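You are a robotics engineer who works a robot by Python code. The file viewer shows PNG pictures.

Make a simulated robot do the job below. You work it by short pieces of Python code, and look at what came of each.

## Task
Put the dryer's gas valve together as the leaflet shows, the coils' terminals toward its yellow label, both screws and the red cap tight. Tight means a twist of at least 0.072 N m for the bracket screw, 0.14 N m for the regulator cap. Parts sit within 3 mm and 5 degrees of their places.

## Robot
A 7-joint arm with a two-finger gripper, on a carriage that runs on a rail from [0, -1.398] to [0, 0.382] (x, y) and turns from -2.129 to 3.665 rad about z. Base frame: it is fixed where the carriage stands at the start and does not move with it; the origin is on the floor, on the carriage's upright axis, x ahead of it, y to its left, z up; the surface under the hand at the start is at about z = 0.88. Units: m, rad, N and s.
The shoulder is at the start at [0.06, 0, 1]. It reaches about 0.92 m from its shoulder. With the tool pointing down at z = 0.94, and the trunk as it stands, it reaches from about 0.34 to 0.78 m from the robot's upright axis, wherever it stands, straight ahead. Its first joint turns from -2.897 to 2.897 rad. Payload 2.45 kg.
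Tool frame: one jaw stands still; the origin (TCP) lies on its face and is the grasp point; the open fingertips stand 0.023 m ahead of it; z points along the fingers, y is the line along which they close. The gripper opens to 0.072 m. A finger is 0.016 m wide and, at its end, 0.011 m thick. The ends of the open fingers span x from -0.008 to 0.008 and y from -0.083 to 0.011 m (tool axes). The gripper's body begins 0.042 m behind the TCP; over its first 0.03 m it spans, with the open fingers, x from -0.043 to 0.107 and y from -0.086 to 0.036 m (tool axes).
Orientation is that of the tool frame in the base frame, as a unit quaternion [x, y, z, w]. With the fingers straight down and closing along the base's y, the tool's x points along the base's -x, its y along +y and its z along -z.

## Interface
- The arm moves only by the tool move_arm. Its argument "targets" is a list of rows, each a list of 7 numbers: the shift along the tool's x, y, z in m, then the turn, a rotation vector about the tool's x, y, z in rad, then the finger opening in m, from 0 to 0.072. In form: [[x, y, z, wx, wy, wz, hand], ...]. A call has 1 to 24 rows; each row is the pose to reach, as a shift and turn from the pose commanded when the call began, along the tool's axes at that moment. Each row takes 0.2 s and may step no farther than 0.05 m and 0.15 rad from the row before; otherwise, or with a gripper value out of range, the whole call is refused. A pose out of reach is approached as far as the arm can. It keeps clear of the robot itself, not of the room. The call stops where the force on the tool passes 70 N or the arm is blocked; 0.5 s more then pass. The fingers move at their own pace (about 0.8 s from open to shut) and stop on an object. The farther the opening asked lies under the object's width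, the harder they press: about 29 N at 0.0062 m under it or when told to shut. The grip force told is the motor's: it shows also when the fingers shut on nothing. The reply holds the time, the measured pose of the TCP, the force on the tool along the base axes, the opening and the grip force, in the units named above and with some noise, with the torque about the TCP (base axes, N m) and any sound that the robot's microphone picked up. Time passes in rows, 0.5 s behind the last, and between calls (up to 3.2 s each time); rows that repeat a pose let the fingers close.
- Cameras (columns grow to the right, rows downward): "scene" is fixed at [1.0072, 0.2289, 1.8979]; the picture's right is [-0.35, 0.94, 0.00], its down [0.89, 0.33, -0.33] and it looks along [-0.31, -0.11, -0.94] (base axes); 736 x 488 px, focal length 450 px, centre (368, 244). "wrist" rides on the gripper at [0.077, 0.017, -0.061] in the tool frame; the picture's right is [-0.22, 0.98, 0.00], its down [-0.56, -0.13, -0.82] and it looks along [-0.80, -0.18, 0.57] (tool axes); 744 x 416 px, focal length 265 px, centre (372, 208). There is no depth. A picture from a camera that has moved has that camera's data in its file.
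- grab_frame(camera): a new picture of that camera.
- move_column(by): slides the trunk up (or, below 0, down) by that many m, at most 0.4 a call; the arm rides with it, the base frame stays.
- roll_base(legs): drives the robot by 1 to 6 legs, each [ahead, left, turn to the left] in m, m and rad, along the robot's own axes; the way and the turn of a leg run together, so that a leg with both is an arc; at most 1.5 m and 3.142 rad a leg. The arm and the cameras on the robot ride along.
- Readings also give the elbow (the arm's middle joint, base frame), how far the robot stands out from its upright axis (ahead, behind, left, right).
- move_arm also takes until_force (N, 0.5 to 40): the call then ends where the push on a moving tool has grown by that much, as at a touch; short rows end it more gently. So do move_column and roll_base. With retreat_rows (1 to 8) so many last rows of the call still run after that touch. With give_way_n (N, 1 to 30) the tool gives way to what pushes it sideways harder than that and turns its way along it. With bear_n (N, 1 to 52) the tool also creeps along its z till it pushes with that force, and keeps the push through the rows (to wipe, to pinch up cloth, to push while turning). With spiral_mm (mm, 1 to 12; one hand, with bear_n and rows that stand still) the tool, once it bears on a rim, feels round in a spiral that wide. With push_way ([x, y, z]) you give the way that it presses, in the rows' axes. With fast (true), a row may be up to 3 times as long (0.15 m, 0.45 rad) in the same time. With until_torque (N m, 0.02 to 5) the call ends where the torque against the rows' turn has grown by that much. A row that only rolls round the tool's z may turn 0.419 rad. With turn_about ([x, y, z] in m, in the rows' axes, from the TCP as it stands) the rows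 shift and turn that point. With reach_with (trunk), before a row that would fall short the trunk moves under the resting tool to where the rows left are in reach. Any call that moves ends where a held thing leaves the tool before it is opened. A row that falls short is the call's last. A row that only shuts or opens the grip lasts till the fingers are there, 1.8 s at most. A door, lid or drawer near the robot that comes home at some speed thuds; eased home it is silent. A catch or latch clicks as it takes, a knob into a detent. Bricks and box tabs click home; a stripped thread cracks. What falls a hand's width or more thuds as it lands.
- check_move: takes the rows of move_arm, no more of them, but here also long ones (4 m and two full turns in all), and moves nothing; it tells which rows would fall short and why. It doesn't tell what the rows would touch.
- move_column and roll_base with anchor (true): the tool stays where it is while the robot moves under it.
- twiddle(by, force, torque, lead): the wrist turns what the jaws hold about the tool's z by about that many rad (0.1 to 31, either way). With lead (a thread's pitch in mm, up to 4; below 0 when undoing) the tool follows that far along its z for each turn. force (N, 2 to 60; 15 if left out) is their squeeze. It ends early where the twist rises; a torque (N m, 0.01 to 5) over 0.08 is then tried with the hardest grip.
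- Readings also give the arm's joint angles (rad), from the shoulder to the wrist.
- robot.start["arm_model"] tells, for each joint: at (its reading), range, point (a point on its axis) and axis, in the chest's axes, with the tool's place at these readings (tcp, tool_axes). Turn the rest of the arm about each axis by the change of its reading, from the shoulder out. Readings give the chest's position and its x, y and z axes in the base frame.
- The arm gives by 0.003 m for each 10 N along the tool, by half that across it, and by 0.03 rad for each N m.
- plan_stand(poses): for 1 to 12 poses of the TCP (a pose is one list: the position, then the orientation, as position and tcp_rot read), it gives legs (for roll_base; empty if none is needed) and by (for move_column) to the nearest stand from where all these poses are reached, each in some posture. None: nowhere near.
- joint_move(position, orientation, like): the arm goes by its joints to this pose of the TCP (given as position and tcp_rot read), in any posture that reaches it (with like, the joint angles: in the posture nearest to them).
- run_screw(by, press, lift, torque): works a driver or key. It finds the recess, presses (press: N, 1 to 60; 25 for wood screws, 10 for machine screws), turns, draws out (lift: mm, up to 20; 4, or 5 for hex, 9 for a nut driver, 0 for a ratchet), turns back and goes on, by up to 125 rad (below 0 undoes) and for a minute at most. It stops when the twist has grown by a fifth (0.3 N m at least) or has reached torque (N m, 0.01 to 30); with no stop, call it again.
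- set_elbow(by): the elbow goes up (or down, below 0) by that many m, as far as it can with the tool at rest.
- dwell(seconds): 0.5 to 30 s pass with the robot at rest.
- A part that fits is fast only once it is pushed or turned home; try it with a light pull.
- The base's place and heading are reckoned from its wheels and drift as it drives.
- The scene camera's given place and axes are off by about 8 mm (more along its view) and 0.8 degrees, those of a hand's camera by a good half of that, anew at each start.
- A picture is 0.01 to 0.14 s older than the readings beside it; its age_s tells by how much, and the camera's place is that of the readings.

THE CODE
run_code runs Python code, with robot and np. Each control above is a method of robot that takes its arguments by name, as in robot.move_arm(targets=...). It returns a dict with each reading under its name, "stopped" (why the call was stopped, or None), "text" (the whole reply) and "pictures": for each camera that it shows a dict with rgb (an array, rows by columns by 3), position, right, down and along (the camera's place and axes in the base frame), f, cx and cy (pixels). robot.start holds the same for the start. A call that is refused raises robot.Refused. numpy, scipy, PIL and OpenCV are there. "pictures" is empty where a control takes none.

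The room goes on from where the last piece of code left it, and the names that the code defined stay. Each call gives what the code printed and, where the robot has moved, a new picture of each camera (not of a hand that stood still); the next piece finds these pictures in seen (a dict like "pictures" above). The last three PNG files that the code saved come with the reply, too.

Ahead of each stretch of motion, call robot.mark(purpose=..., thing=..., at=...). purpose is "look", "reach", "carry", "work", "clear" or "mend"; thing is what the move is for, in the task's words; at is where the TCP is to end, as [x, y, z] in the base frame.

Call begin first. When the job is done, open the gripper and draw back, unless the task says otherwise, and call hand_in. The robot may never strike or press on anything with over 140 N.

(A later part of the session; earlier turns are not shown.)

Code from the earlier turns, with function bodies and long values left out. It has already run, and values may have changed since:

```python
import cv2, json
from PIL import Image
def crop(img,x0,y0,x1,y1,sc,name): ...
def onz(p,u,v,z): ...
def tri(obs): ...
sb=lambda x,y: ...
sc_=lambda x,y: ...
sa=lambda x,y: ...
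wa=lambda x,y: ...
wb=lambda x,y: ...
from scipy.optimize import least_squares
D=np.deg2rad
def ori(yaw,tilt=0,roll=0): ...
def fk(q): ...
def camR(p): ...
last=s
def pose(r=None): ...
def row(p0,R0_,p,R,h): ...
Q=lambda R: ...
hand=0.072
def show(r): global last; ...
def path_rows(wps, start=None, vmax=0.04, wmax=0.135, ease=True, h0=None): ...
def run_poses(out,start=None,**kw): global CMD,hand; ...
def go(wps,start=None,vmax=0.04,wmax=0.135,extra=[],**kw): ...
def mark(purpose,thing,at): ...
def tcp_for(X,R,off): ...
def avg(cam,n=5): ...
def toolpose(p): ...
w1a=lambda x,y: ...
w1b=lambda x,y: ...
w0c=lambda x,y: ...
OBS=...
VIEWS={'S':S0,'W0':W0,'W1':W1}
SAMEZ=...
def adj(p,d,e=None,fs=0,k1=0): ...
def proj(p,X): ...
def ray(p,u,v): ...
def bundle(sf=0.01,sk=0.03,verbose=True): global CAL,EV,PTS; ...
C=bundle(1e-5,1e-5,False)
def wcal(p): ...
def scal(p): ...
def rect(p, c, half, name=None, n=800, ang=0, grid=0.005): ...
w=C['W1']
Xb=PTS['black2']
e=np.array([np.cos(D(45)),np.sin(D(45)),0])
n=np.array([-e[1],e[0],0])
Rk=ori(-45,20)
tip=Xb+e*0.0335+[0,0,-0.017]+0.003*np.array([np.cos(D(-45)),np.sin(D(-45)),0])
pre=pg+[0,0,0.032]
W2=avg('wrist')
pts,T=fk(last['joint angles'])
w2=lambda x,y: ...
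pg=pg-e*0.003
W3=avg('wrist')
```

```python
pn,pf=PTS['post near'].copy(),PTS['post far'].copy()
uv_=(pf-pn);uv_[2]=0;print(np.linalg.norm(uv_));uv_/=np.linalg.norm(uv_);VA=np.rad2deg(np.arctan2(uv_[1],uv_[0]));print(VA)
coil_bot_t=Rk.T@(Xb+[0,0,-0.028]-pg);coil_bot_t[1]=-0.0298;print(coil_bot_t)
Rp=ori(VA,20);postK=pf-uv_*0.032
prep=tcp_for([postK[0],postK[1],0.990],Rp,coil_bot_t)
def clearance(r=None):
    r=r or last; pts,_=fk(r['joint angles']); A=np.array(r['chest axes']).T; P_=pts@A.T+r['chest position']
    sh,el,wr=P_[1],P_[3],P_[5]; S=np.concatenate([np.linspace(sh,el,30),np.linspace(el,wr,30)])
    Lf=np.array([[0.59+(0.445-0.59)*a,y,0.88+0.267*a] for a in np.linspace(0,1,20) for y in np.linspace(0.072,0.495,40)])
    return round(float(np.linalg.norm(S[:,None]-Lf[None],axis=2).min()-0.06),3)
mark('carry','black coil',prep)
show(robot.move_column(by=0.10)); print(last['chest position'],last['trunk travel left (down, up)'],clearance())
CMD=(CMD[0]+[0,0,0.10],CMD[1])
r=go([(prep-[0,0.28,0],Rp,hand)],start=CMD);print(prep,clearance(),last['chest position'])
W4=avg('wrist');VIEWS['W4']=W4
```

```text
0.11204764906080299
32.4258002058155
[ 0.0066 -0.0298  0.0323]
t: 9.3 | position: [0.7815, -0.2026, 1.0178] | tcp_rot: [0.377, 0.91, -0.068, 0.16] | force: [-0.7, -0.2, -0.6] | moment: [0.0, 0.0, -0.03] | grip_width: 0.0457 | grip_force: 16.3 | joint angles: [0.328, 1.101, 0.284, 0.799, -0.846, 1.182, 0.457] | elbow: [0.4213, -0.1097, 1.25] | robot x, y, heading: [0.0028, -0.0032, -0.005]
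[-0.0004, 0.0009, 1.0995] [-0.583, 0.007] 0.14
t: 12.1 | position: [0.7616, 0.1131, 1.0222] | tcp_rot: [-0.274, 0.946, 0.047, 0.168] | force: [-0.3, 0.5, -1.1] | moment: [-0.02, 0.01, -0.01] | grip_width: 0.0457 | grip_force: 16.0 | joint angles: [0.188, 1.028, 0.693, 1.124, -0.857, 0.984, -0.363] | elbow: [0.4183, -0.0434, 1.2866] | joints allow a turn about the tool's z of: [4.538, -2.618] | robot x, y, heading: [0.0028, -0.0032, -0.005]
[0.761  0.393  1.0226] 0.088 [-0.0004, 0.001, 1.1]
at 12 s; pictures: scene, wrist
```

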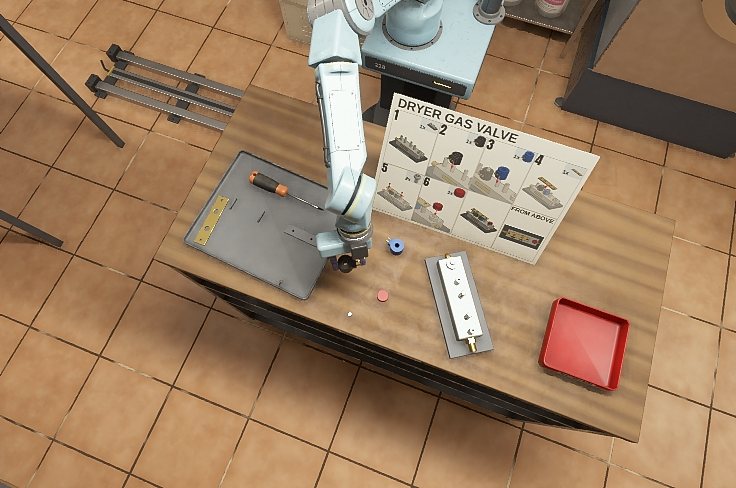

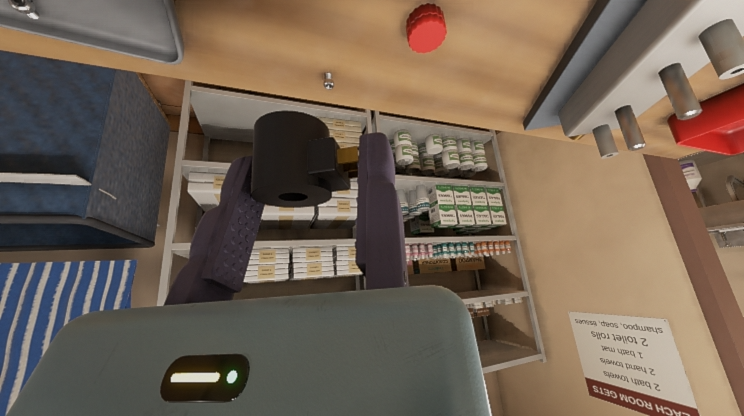

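```python
crop(W4['rgb'],510,0,744,170,6,'a.png')
crop(W4['rgb'],300,0,460,100,9,'b.png')
crop(W4['rgb'],0,0,80,50,14,'c.png')
```

```text
at 12 s; pictures: a.png, b.png, c.png
```

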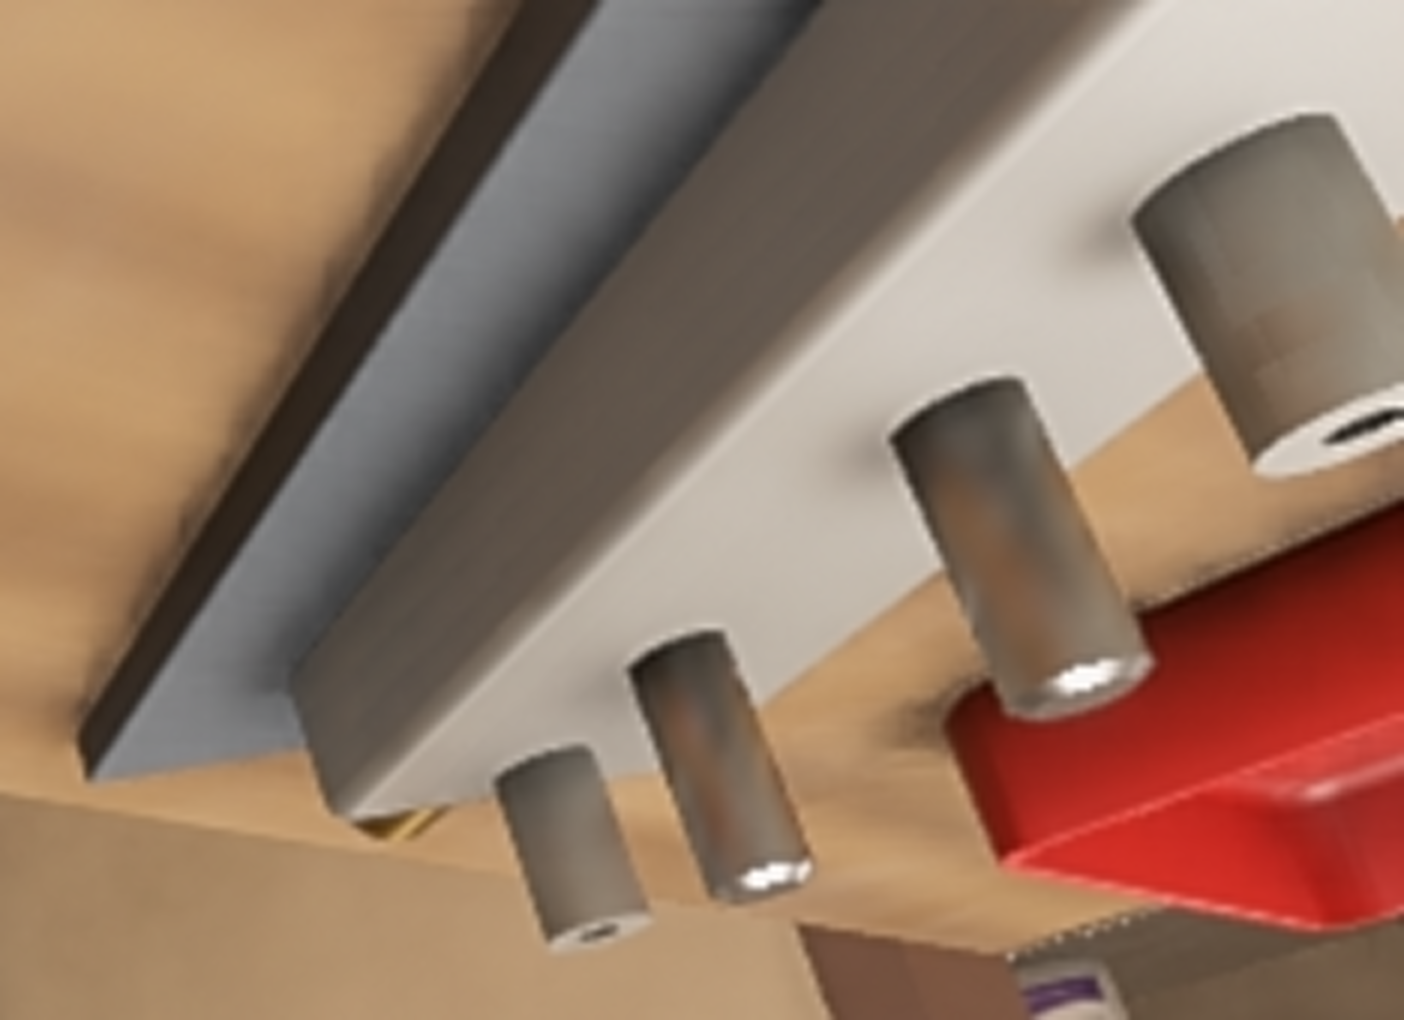

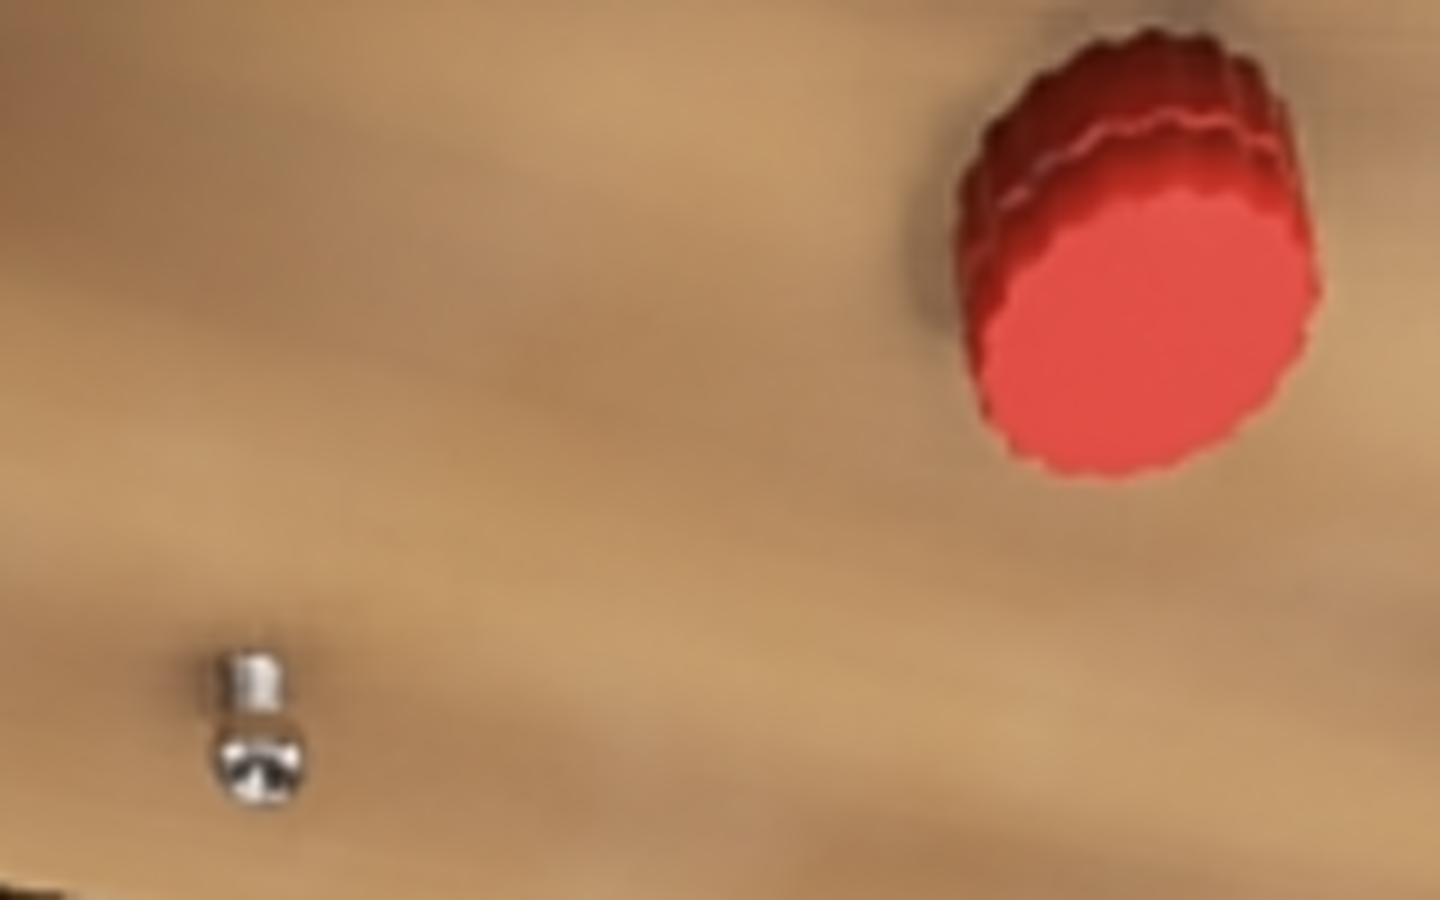

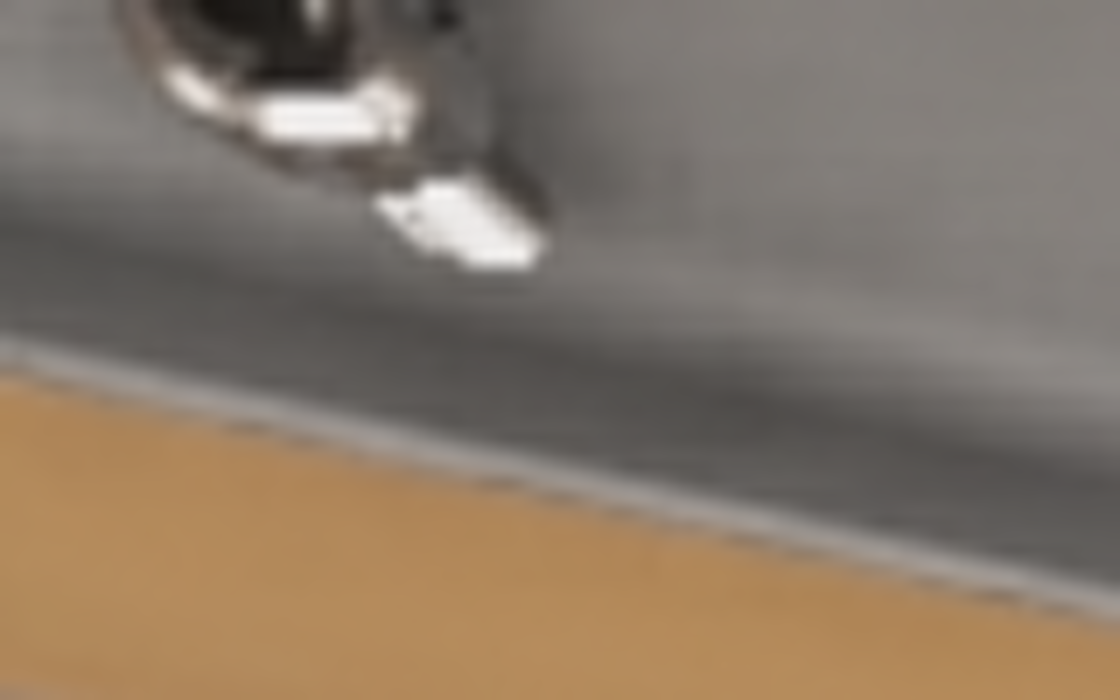

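```python
w4a=lambda x,y:(510+x/6,y/6); w4b=lambda x,y:(300+x/9,y/9)
OBS['post near'].append(('W4',*w4a(1368,428)));OBS['post far'].append(('W4',*w4a(599,933)));OBS['plate c4'].append(('W4',*w4a(88,783)))
OBS['postB']=[('W0',*wa(1123,696)),('W4',*w4a(1081,685))];OBS['postK']=[('W0',*wa(1136,793)),('W4',*w4a(766,881))]
OBS['cap top'].append(('W4',*w4b(1150,335)))
OBS['screwT']=[('S',265+848/10,265+491/10),('W4',*w4b(260,778))]
SAMEZ.append(['postB','postK'])
C=bundle(1e-5,1e-5)
for k in ('post near','postB','postK','post far','cap top','screwT','plate c4','blue top','br h1','br h4'): print(k,PTS[k])
mark('carry','black coil',prep)
show(robot.roll_base(legs=[[0,0.28,0]]));print(clearance(),last['chest position'],last['chest axes'])
W5=avg('wrist');print(toolpose(W5)[0],Q(toolpose(W5)[1]),Q(Rp))
crop(W5['rgb'],170,0,430,220,5,'a.png')
```

```text
cost 26.178888246178097 
wrist [ 0.0041  0.0005  0.0009 -0.004   0.0012  0.0047] [0.0005 0.0005 0.0007 0.0028 0.0033 0.0024] 
scene [-0.0007  0.0005 -0.0155 -0.0072 -0.0036 -0.0038] 
f,k [ 0.     -0.     -0.     -0.      0.0009  0.    ] [0.     0.     0.     0.     0.0002 0.0004]
{'W0': array([ 0.0001, -0.0001,  0.0001,  0.0003, -0.0023, -0.0026]), 'W1': array([-0.0004, -0.0002, -0.0001,  0.0006, -0.0008, -0.0007]), 'W2': array([ 0.0005,  0.0005,  0.0004, -0.0004, -0.    ,  0.0011]), 'W4': array([-0.0002, -0.0002, -0.0005, -0.0005,  0.0013,  0.0006])}
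   f [-0.4589 -0.9068]
   f [1.1747 1.3055]
   f [-0.3103 -0.4981]
   f [0.4472 0.9949]
   f [-0.4734 -0.3298]
post near [0.7152 0.3276 0.9573]
postB [0.7424 0.3458 0.9638]
postK [0.7827 0.371  0.9639]
post far [0.8099 0.3873 0.9572]
cap top [0.7936 0.1819 0.8948]
screwT [0.8601 0.1259 0.894 ]
plate c4 [0.8727 0.3686 0.8944]
blue top [0.6728 0.1726 0.9114]
br h1 [ 0.7065 -0.2748  0.8889]
br h4 [ 0.8182 -0.2762  0.8889]
t: 14.2 | position: [0.7615, 0.3912, 1.0231] | tcp_rot: [-0.276, 0.945, 0.049, 0.167] | force: [-0.7, 0.3, -1.0] | moment: [0.02, 0.06, 0.01] | grip_width: 0.0457 | grip_force: 16.7 | joint angles: [0.192, 1.03, 0.696, 1.121, -0.855, 0.988, -0.375] | elbow: [0.4222, 0.2341, 1.2844] | robot x, y, heading: [0.0025, 0.2785, -0.001]
0.062 [-0.0006, 0.2787, 1.0988] [[1.0, 0.0, -0.0001], [0.0, 1.0, 0.0002], [0.0001, -0.0002, 1.0]]
[0.7615 0.3923 1.0238] [-0.2774409848079361, 0.9446073464596351, 0.04895915992428641, 0.1683640746204419] [-0.27496552199815866, 0.9456427825057591, 0.04848384029286232, 0.16674233666799212]
at 14 s; pictures: scene, wrist, a.png
```

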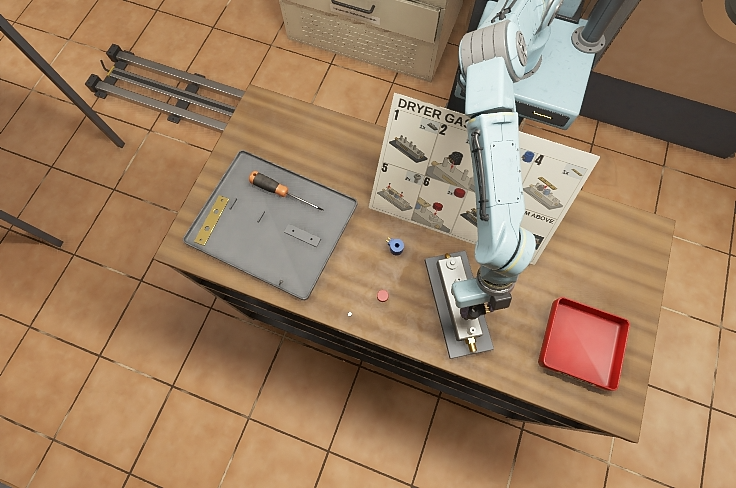

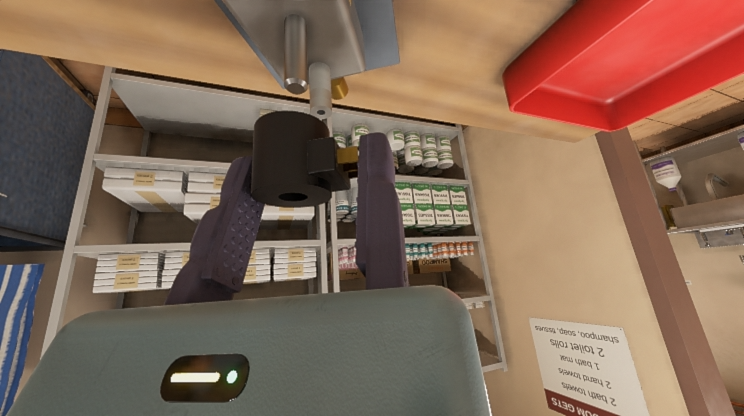

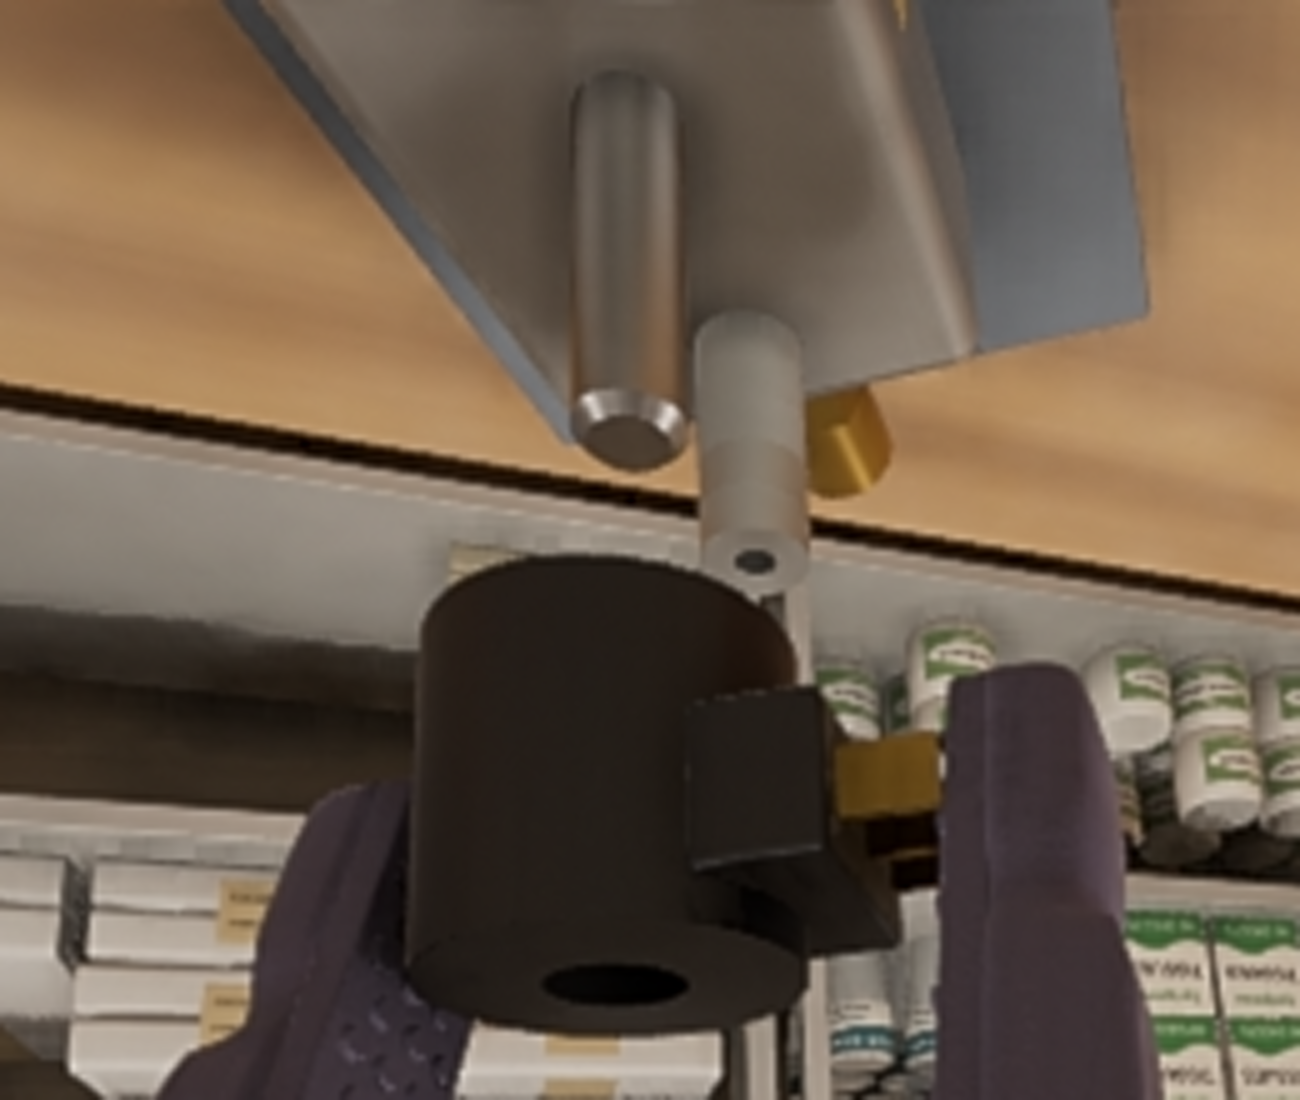

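```python
from scipy.ndimage import map_coordinates, gaussian_filter
w5=lambda x,y:(170+x/5,y/5);VIEWS['W5']=W5
OBS['postK'].append(('W5',*w5(631,442)));OBS['post far'].append(('W5',*w5(755,561)));OBS['plate c3'].append(('W5',*w5(1150,316)));OBS['plate c4'].append(('W5',*w5(563,443)))
C=bundle(1e-5,1e-5)
for k in ('post near','postB','postK','post far','cap top','screwT','plate c4','blue top','black2'): print(k,PTS[k])
def frame(ax,toward):
    ax=np.array(ax,float);ax/=np.linalg.norm(ax);a=np.array(toward,float);a=a-ax*(a@ax);a/=np.linalg.norm(a);return a,np.cross(ax,a),ax
def arc(p,c,ax,r,a0=-180,a1=180,n=24):
    a,b,_=frame(ax,p['position']-c);t=D(np.linspace(a0,a1,n));return c+r*(np.cos(t)[:,None]*a+np.sin(t)[:,None]*b)
def sil(p,c,ax,r,h0,h1,side,n=8):
    d=p['position']-c;a,b,z=frame(ax,d);t=side*np.arccos(r/(d@a));return c+r*(np.cos(t)*a+np.sin(t)*b)+np.linspace(h0,h1,n)[:,None]*z
def edgefit(p,model,x0,sig,srch=(3,2,1.2),name=None,box=None,sc=5,fit=True):
    img=np.sqrt(np.clip(p['rgb'],0,255).astype(np.float32));x=np.array(x0,float);x0=x.copy()
    for s_ in (srch if fit else []):
        U=[proj(p,c) for c in model(x)];N=[]
        for u in U:
            t=np.gradient(u,axis=0);t/=np.linalg.norm(t,axis=1)[:,None];N.append(np.stack([-t[:,1],t[:,0]],1))
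        U=np.concatenate(U);N=np.concatenate(N);ds=np.arange(-s_,s_+.01,0.1)
        def samp(o):
            P_=U[:,None]+(ds+o)[None,:,None]*N[:,None]-0.5
            return np.stack([map_coordinates(img[...,k],[P_[...,1],P_[...,0]],order=3,mode='nearest') for k in range(3)],-1)
        g=np.linalg.norm(samp(0.6)-samp(-0.6),axis=2);j=g.argmax(1);E=U+ds[j][:,None]*N
        wt=np.minimum(g.max(1)/1.0,1)*((j>0)&(j<len(ds)-1))*((U[:,1]>1)&(U[:,0]>1)&(U[:,0]<img.shape[1]-1))
        f=lambda y:np.concatenate([wt*((proj(p,np.concatenate(model(y)))-E)*N).sum(1)/0.3,(y-x0)/np.array(sig)])
        r=least_squares(f,x,loss='soft_l1',x_scale=np.array(sig));x=r.x
    if fit: print('fit',x,'rms px',np.sqrt(np.mean((f(x)[:len(U)]*0.3)**2)).round(2),'used',(wt>0.3).mean().round(2))
    if name:
        U=proj(p,np.concatenate(model(x)))
        if box is None:
            lo=np.maximum(U.min(0)-20,0).astype(int);hi=(U.max(0)+20).astype(int);box=(*lo,*hi);sc=max(2,int(min(1300/(hi[0]-lo[0]),1000/(hi[1]-lo[1]))))
        im=cv2.resize(p['rgb'][box[1]:box[3],box[0]:box[2]],None,fx=sc,fy=sc,interpolation=cv2.INTER_CUBIC);im=(255*(np.clip(im,0,255)/255)**0.75).astype(np.uint8).copy()
        for u in U: cv2.circle(im,(int((u[0]-box[0])*sc),int((u[1]-box[1])*sc)),2,(0,255,0),-1)
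        Image.fromarray(im).save(name)
    return x
Z=np.array([0,0,1.])
w=wcal(W5);tp,tR=toolpose(W5)
def mcoil(x):
    c=x[:3];ax=np.array([x[3],x[4],1.]);ax/=np.linalg.norm(ax);top=c+ax*x[5]
    return [arc(w,c,ax,0.016,-78,78),sil(w,c,ax,0.016,0.002,0.012,1),arc(w,top,ax,0.016,85,275),arc(w,top,ax,x[6])]
xc=edgefit(w,mcoil,[*(tp+tR@coil_bot_t),0,0,0.028,0.0057],[.003]*3+[.03,.03,.002,.001],name='a.png')
print('coil in tool',tR.T@(xc[:3]-tp))
def mpost(x):
    c=x[:3];u=np.array([np.cos(x[3]),np.sin(x[3]),0]);f=c+u*0.032
    return [arc(w,c,Z,x[4],-80,80,12),sil(w,c,Z,x[4],0.003,0.03,1),sil(w,c,Z,x[4],0.003,0.03,-1),arc(w,c+Z*x[5],Z,x[6],n=16),
            arc(w,f,Z,x[7],-80,80,12),sil(w,f,Z,x[7],0.003,0.026,1),sil(w,f,Z,x[7],0.003,0.026,-1),arc(w,f+Z*x[8],Z,x[9],n=12)]
k0=PTS['postK']-EV['W5'][:3]
xp=edgefit(w,mpost,[k0[0],k0[1],k0[2]-0.036,D(32.3),0.005,0.036,0.0037,0.006,0.029,0.0023],[.001,.001,.001,.01,.001,.002,.001,.001,.002,.001],name='b.png')
```

```text
cost 33.25181490508806 
wrist [ 0.0041  0.0004  0.0008 -0.0052  0.0013  0.0052] [0.0004 0.0005 0.0007 0.0027 0.003  0.0021] 
scene [-0.0009 -0.0002 -0.0159 -0.0077 -0.0032 -0.0043] 
f,k [-0.     -0.     -0.     -0.      0.0009  0.    ] [0.     0.     0.     0.     0.0002 0.0004]
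{'W0': array([ 0.0001, -0.0002,  0.0002,  0.0007, -0.0014, -0.0023]), 'W1': array([-0.0005, -0.0001, -0.0001,  0.001 , -0.001 , -0.0006]), 'W2': array([ 0.0006,  0.0006,  0.0004, -0.0003,  0.0003,  0.0012]), 'W4': array([-0.0002, -0.0001, -0.0003,  0.0002,  0.0023,  0.0008]), 'W5': array([ 0.    , -0.0001, -0.0003, -0.    , -0.0024, -0.0013])}
   f [-0.4097 -0.8796]
   f [1.2164 1.2786]
   f [-0.3152 -0.4715]
   f [0.4389 0.9642]
   f [-0.4453 -0.3267]
post near [0.715  0.328  0.9577]
postB [0.742  0.3454 0.9647]
postK [0.7827 0.371  0.9649]
post far [0.8095 0.3876 0.9574]
cap top [0.7934 0.1822 0.8951]
screwT [0.86   0.1262 0.8942]
plate c4 [0.8723 0.3686 0.8949]
blue top [0.6727 0.1728 0.9118]
black2 [ 0.7635 -0.2273  0.9143]
fit [ 0.7821  0.3696  0.9894  0.0043 -0.0022  0.03    0.0056] rms px 0.2 used 0.95
coil in tool [ 0.0071 -0.0302  0.034 ]
fit [0.782  0.3709 0.9274 0.5628 0.0047 0.0386 0.0039 0.0066 0.0298 0.0023] rms px 0.29 used 0.87
at 14 s; pictures: a.png, b.png
```

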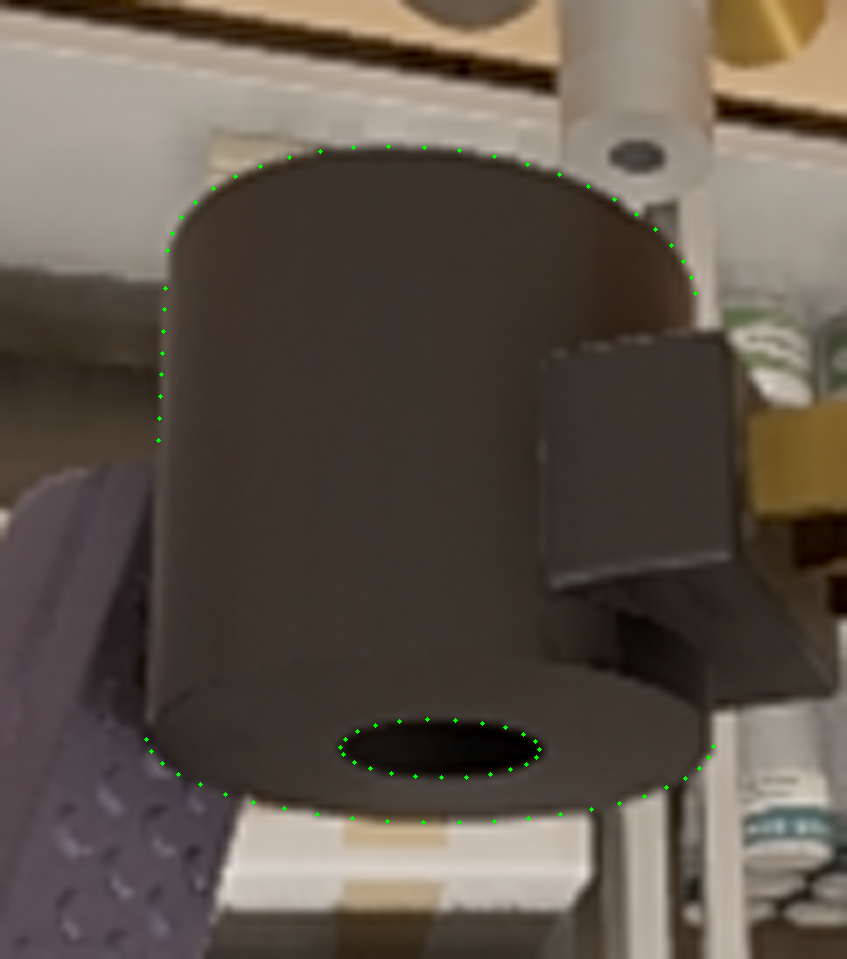

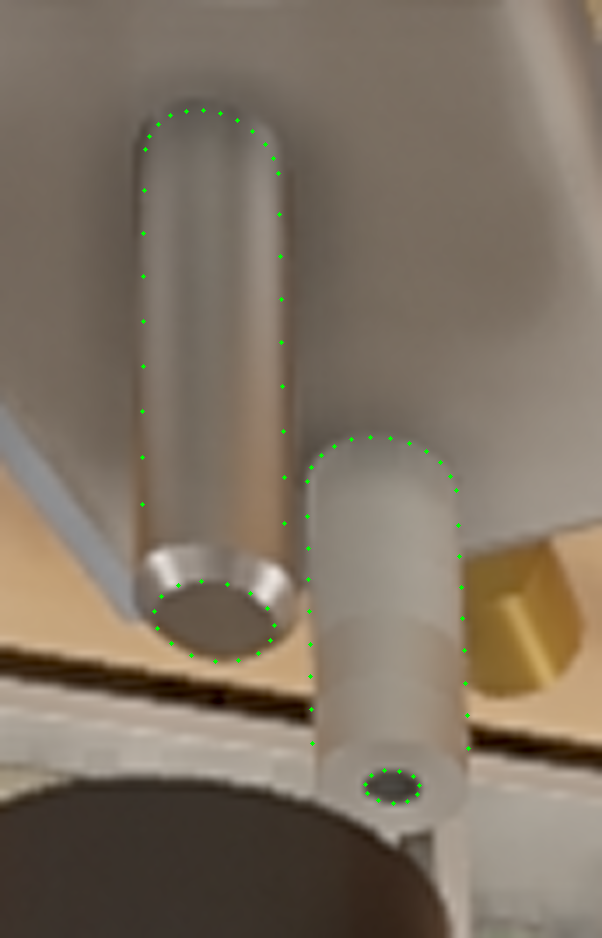

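```python
coil_t=tR.T@(xc[:3]-tp)
seat=np.array([0.7825,0.3711,0.927])
pend=tcp_for(seat,Rp,coil_t)
mark('carry','black coil',pend)
show(robot.set_elbow(by=0.04));print(clearance(),last['chest position'])
def here():
    return toolpose(robot.grab_frame(camera='wrist')['pictures']['wrist'])
Rp=ori(32.3,20)
print(here()[0])
r=go([(tcp_for(seat+[0,0,0.044],Rp,coil_t),Rp,hand)],start=here(),vmax=0.01);print(clearance(),last['chest position'])
W6=avg('wrist');w=wcal(W6);tp,tR=toolpose(W6);print(tp+tR@coil_t,Q(tR),Q(Rp))
def mpost2(x):
    c=x[:3]
    return [arc(w,c,Z,0.0055,-80,80,12),sil(w,c,Z,0.0055,0.003,0.03,1),sil(w,c,Z,0.0055,0.003,0.03,-1)]
edgefit(w,mpost2,seat,[.001,.001,.0003],srch=(1.5,1),name='a.png',box=(220,0,400,160),sc=6,fit=False)
```

```text
t: 15.6 | position: [0.7622, 0.3924, 1.023] | tcp_rot: [-0.277, 0.945, 0.049, 0.167] | force: [0.2, 0.8, 0.2] | moment: [0.0, 0.03, -0.03] | grip_width: 0.0457 | grip_force: 16.9 | joint angles: [-0.047, 0.939, 0.157, 1.121, -0.202, 0.897, -0.707] | elbow: [0.4086, 0.3033, 1.3085] | robot x, y, heading: [0.001, 0.2797, -0.001]
0.079 [0.0003, 0.28, 1.1001]
[0.7624 0.395  1.0234]
t: 16.6 | position: [0.7609, 0.3917, 1.0048] | tcp_rot: [-0.272, 0.946, 0.048, 0.167] | force: [0.4, -0.3, -0.1] | moment: [0.02, 0.03, 0.01] | grip_width: 0.0457 | grip_force: 17.4 | joint angles: [-0.044, 0.958, 0.157, 1.14, -0.194, 0.852, -0.688] | elbow: [0.4132, 0.3018, 1.3032] | joints allow a turn about the tool's z of: [4.538, -2.618] | robot x, y, heading: [0.001, 0.2797, -0.001]
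0.07 [0.0004, 0.2798, 1.1]
[0.7814 0.3689 0.9717] [-0.2731301843030318, 0.9458126854918756, 0.04785807737946958, 0.16896115179170348] [-0.27392721672622483, 0.9459440735738969, 0.04830075905920855, 0.16679546241235127]
at 17 s; pictures: scene, wrist, a.png
```

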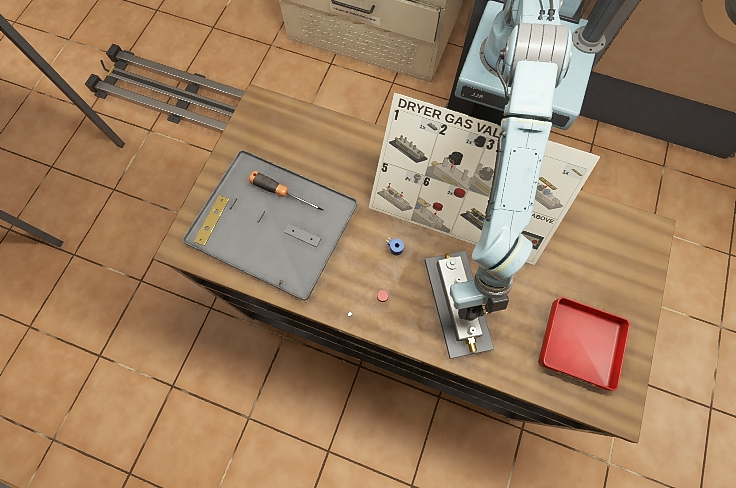

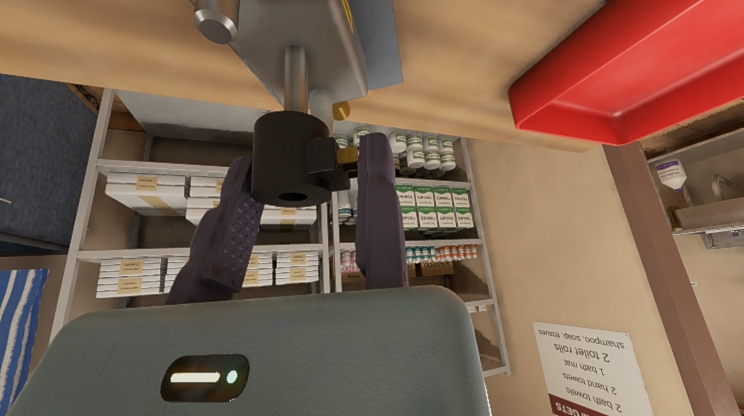

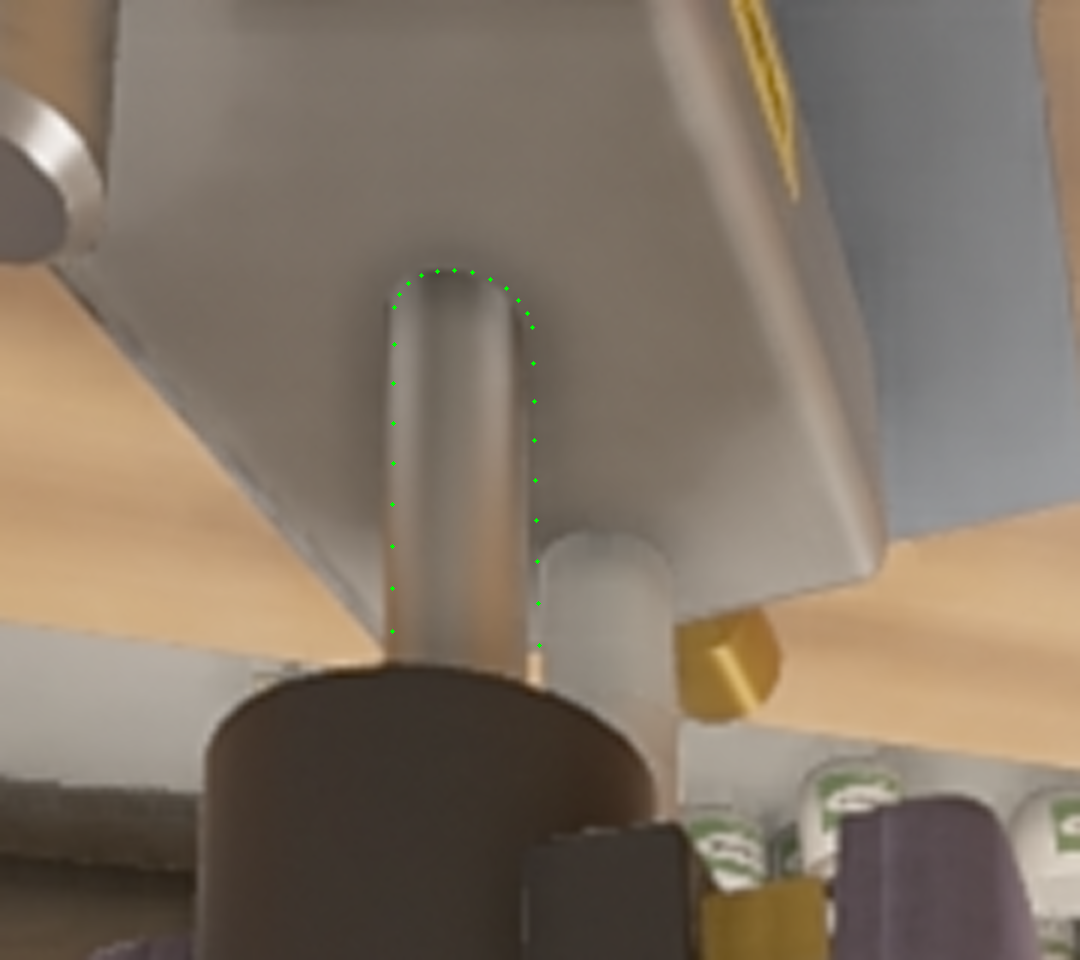

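```python
cur=tcp_for(seat+[-0.0011,-0.0018,0.044],Rp,coil_t)
out=[(tcp_for(seat+[0,0,h],Rp,coil_t),Rp,hand) for h in (0.041,0.038,0.035,0.031,0.026,0.021,0.016,0.011,0.006,0.002,0.0,-0.002,-0.004)]
mark('carry','black coil',pend)
r=run_poses(out,start=(cur,Rp),until_force=6);print(clearance(),pend)
W7=avg('wrist');print(toolpose(W7)[0])
crop(W7['rgb'],170,30,430,230,5,'a.png')
```

```text
t: 20.2 | position: [0.7629, 0.3927, 0.9598] | tcp_rot: [-0.273, 0.946, 0.047, 0.167] | force: [0.6, 0.2, 0.7] | moment: [-0.02, 0.01, 0.0] | grip_width: 0.0457 | grip_force: 17.2 | joint angles: [-0.045, 1.021, 0.161, 1.154, -0.176, 0.763, -0.667] | elbow: [0.4226, 0.3005, 1.2799] | joints allow a turn about the tool's z of: [4.538, -2.793] | robot x, y, heading: [0.001, 0.2797, -0.001] | stopped in row 13: the force on the tool changed by as much as was asked; the commanded pose now lies on the row's line, as far along as the tool got
STOPPED stopped in row 13: the force on the tool changed by as much as was asked; the commanded pose now lies on the row's line, as far along as the tool got
0.049 [0.7621 0.3939 0.9614]
[0.762  0.3934 0.9607]
at 20 s; pictures: scene, wrist, a.png
```

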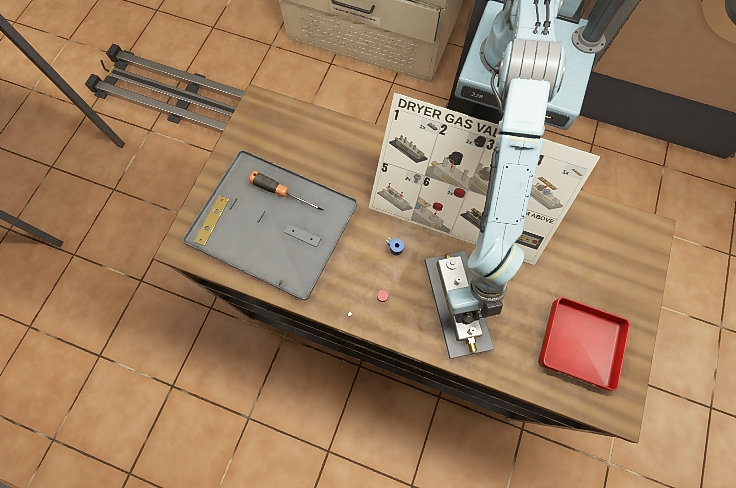

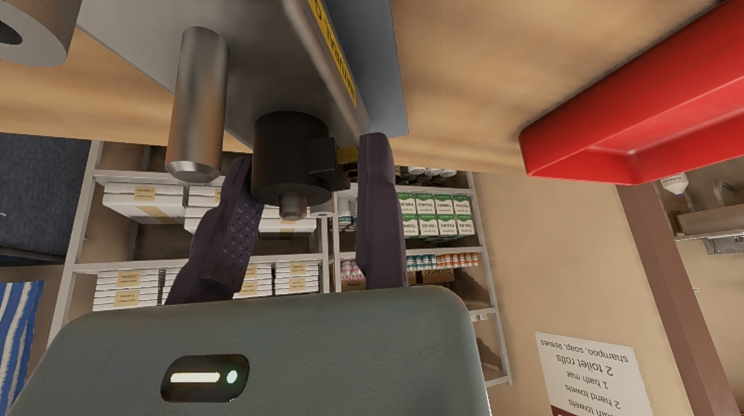

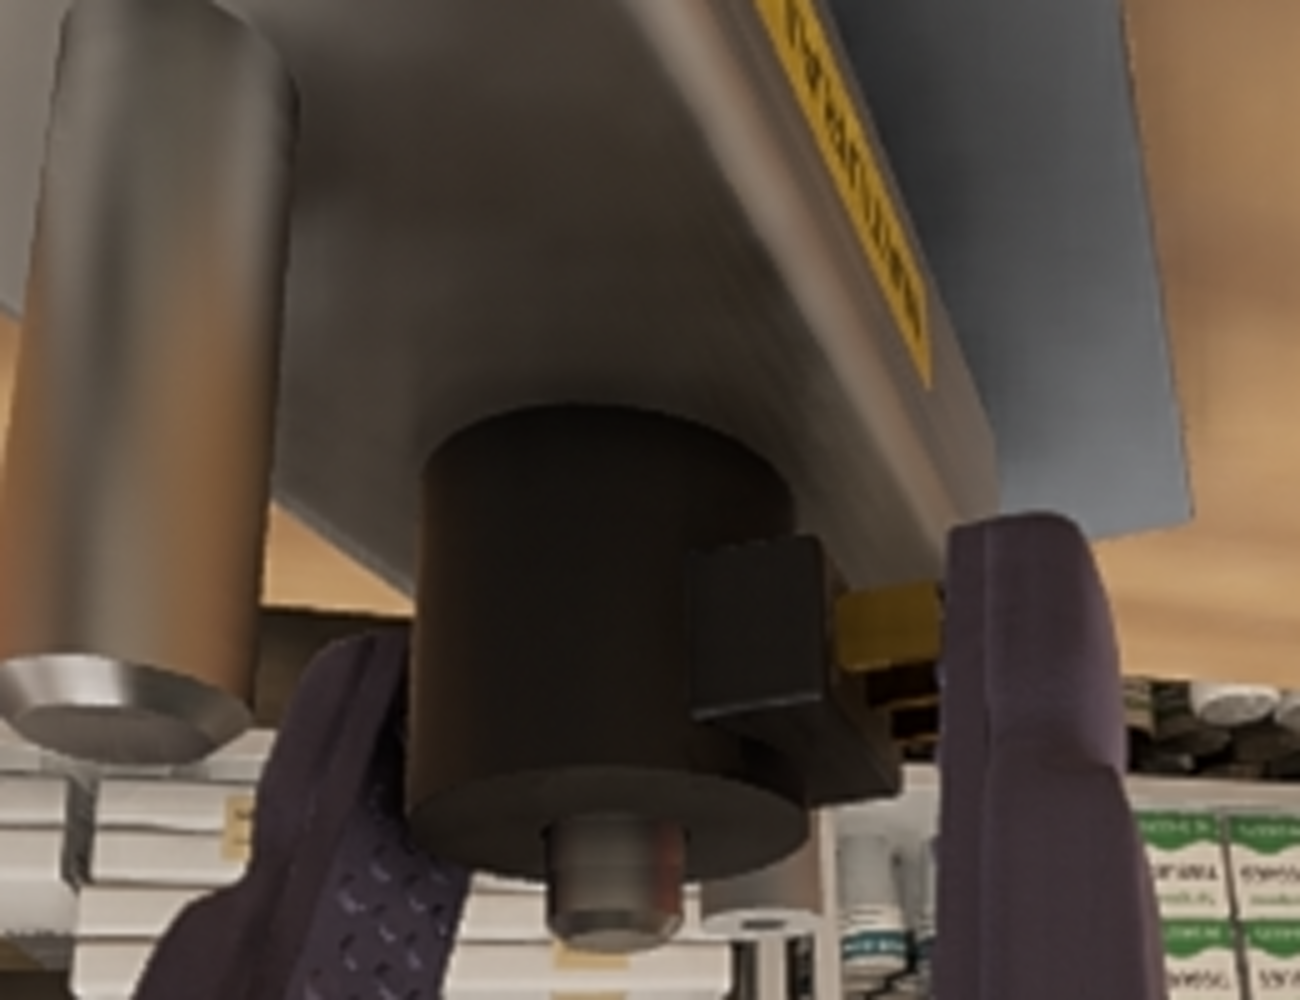

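```python
S2=avg('scene')
a=rect(wcal(W7),[0.7825,0.3711,0.9525],0.04,ang=32.3,n=700)
b=rect(wcal(W6),[0.7825,0.3711,0.925],0.06,ang=32.3,n=700)
Image.fromarray(np.hstack([a,b])).save('a.png')
Xu=PTS['blue top']
a=rect(C['W0'],Xu-[0,0,0.006],0.04,n=700);b=rect(scal(S2),Xu-[0,0,0.006],0.04,n=700)
Image.fromarray(np.hstack([a,b])).save('b.png')
print(tri([(C['S'],394.2,92.5),(C['W0'],618.4,10.4)]),tri([(C['S'],*sa(45,612)),(C['W0'],450+110/5,288/5)]))
```

```text
(array([0.4463, 0.0719, 1.1476]), array([0.0002, 0.0002])) (array([0.5959, 0.0743, 0.8888]), array([0.0007, 0.0007]))
at 20 s; pictures: a.png, b.png
```

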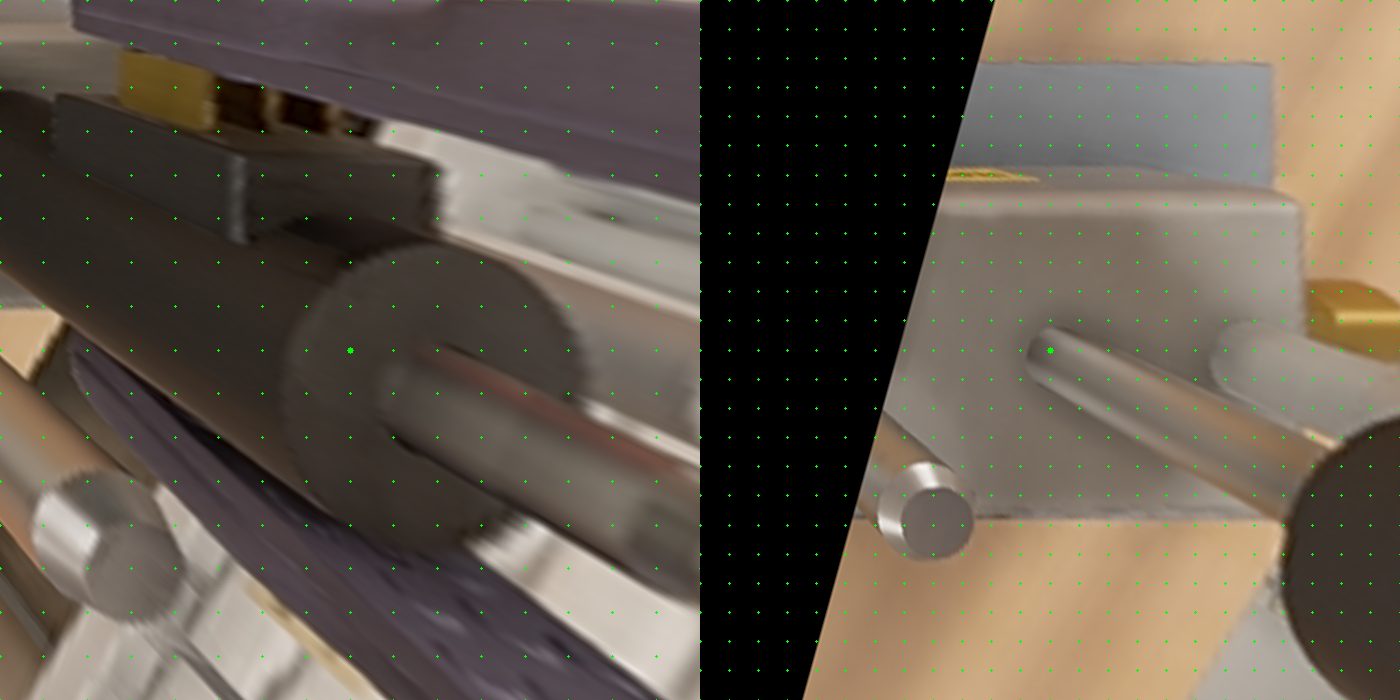

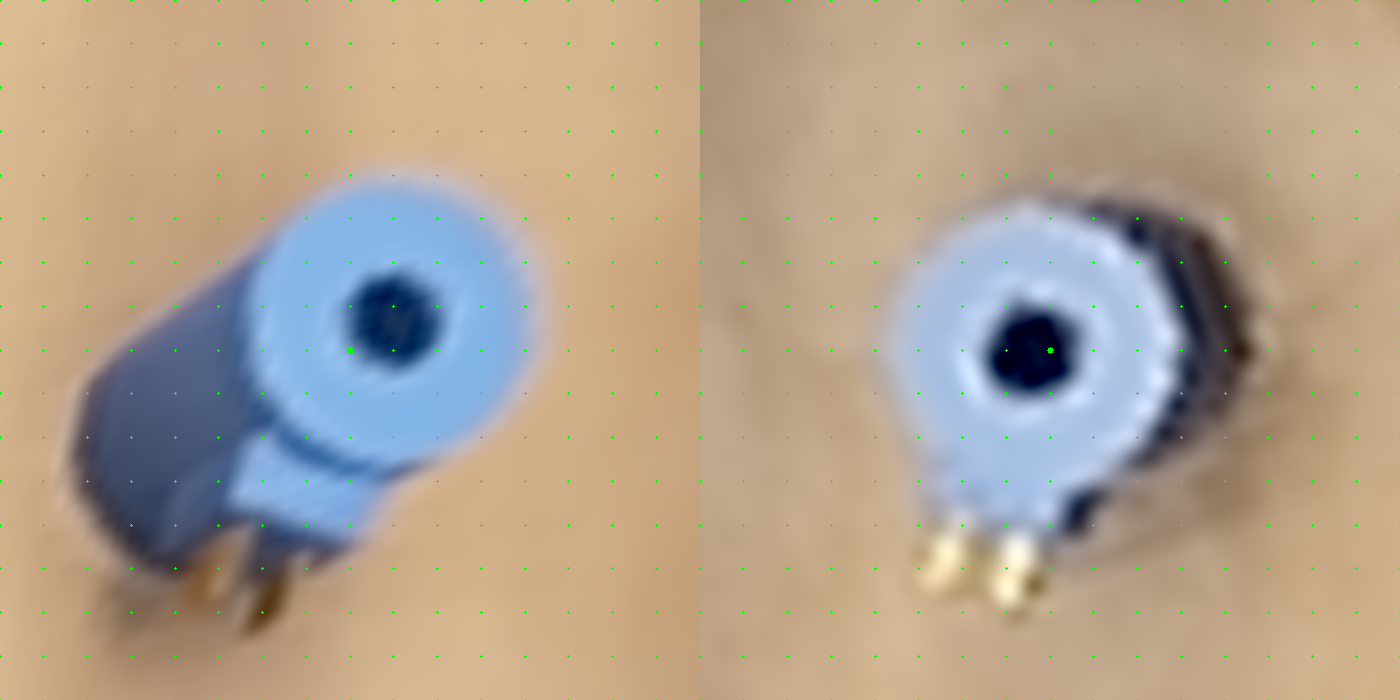

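```python
seat[2]=0.9260
cur=tcp_for(seat,Rp,coil_t);R2=ori(32.3+1.7,20);p2=tcp_for(seat,R2,coil_t);nV=R2[:,1]
mark('clear','black coil',p2+[0,0,0.05])
r=run_poses([(p2,R2,hand),(p2,R2,hand),(p2,R2,0.054),(p2+nV*0.003+[0,0,0.002],R2,0.054),(p2+nV*0.003+[0,0,0.02],R2,0.054),(p2+nV*0.003+[0,0,0.05],R2,0.054)],start=(cur,Rp))
W8=avg('wrist',3)
Rb=ori(-18,-8);eb=Rb[:,1];fb=np.array([np.cos(D(-18)),np.sin(D(-18)),0])
Xu=np.array([0.6727,0.1728,0.912])
pg=tcp_for(Xu+eb*0.0185+[0,0,-0.017]-fb*0.001,Rb,[0,0,0.023]);pre=pg+[0,0,0.035]
mark('reach','blue coil',pg)
r=go([([0.715,0.29,1.02],ori(5,5),0.054),(pre+[0.005,0.02,0.03],Rb,0.054),(pre,Rb,0.054)],start=CMD);print(pre,clearance(),last['chest position'])
W9=avg('wrist');print(toolpose(W9)[0])
a=rect(wcal(W8),[0.7825,0.3711,0.9515],0.04,ang=32.3,n=700);b=rect(wcal(W9),Xu,0.04,ang=-18,n=700)
Image.fromarray(np.hstack([a,b])).save('a.png')
```

```text
t: 22.1 | position: [0.7592, 0.394, 1.0097] | tcp_rot: [-0.286, 0.943, 0.05, 0.166] | force: [-0.2, 0.2, 0.0] | moment: [-0.01, -0.01, -0.01] | grip_width: 0.0538 | grip_force: 0.1 | joint angles: [-0.04, 0.953, 0.169, 1.136, -0.202, 0.867, -0.714] | elbow: [0.413, 0.3019, 1.3072] | joints allow a turn about the tool's z of: [4.538, -2.618] | robot x, y, heading: [0.001, 0.2797, -0.001]
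t: 24.5 | position: [0.6811, 0.1884, 0.9525] | tcp_rot: [0.159, 0.985, 0.009, -0.069] | force: [0.0, -0.1, -1.3] | moment: [-0.02, 0.0, 0.03] | grip_width: 0.0538 | grip_force: 0.0 | joint angles: [0.082, 1.011, -0.145, 1.168, -0.211, 1.311, -0.295] | elbow: [0.4249, 0.2456, 1.2861] | joints allow a turn about the tool's z of: [4.712, -3.142] | robot x, y, heading: [0.001, 0.2797, -0.001]
[0.6805 0.1897 0.9528] 0.05 [0.0002, 0.2798, 1.1001]
[0.6809 0.1882 0.9546]
at 24 s; pictures: scene, wrist, a.png
```

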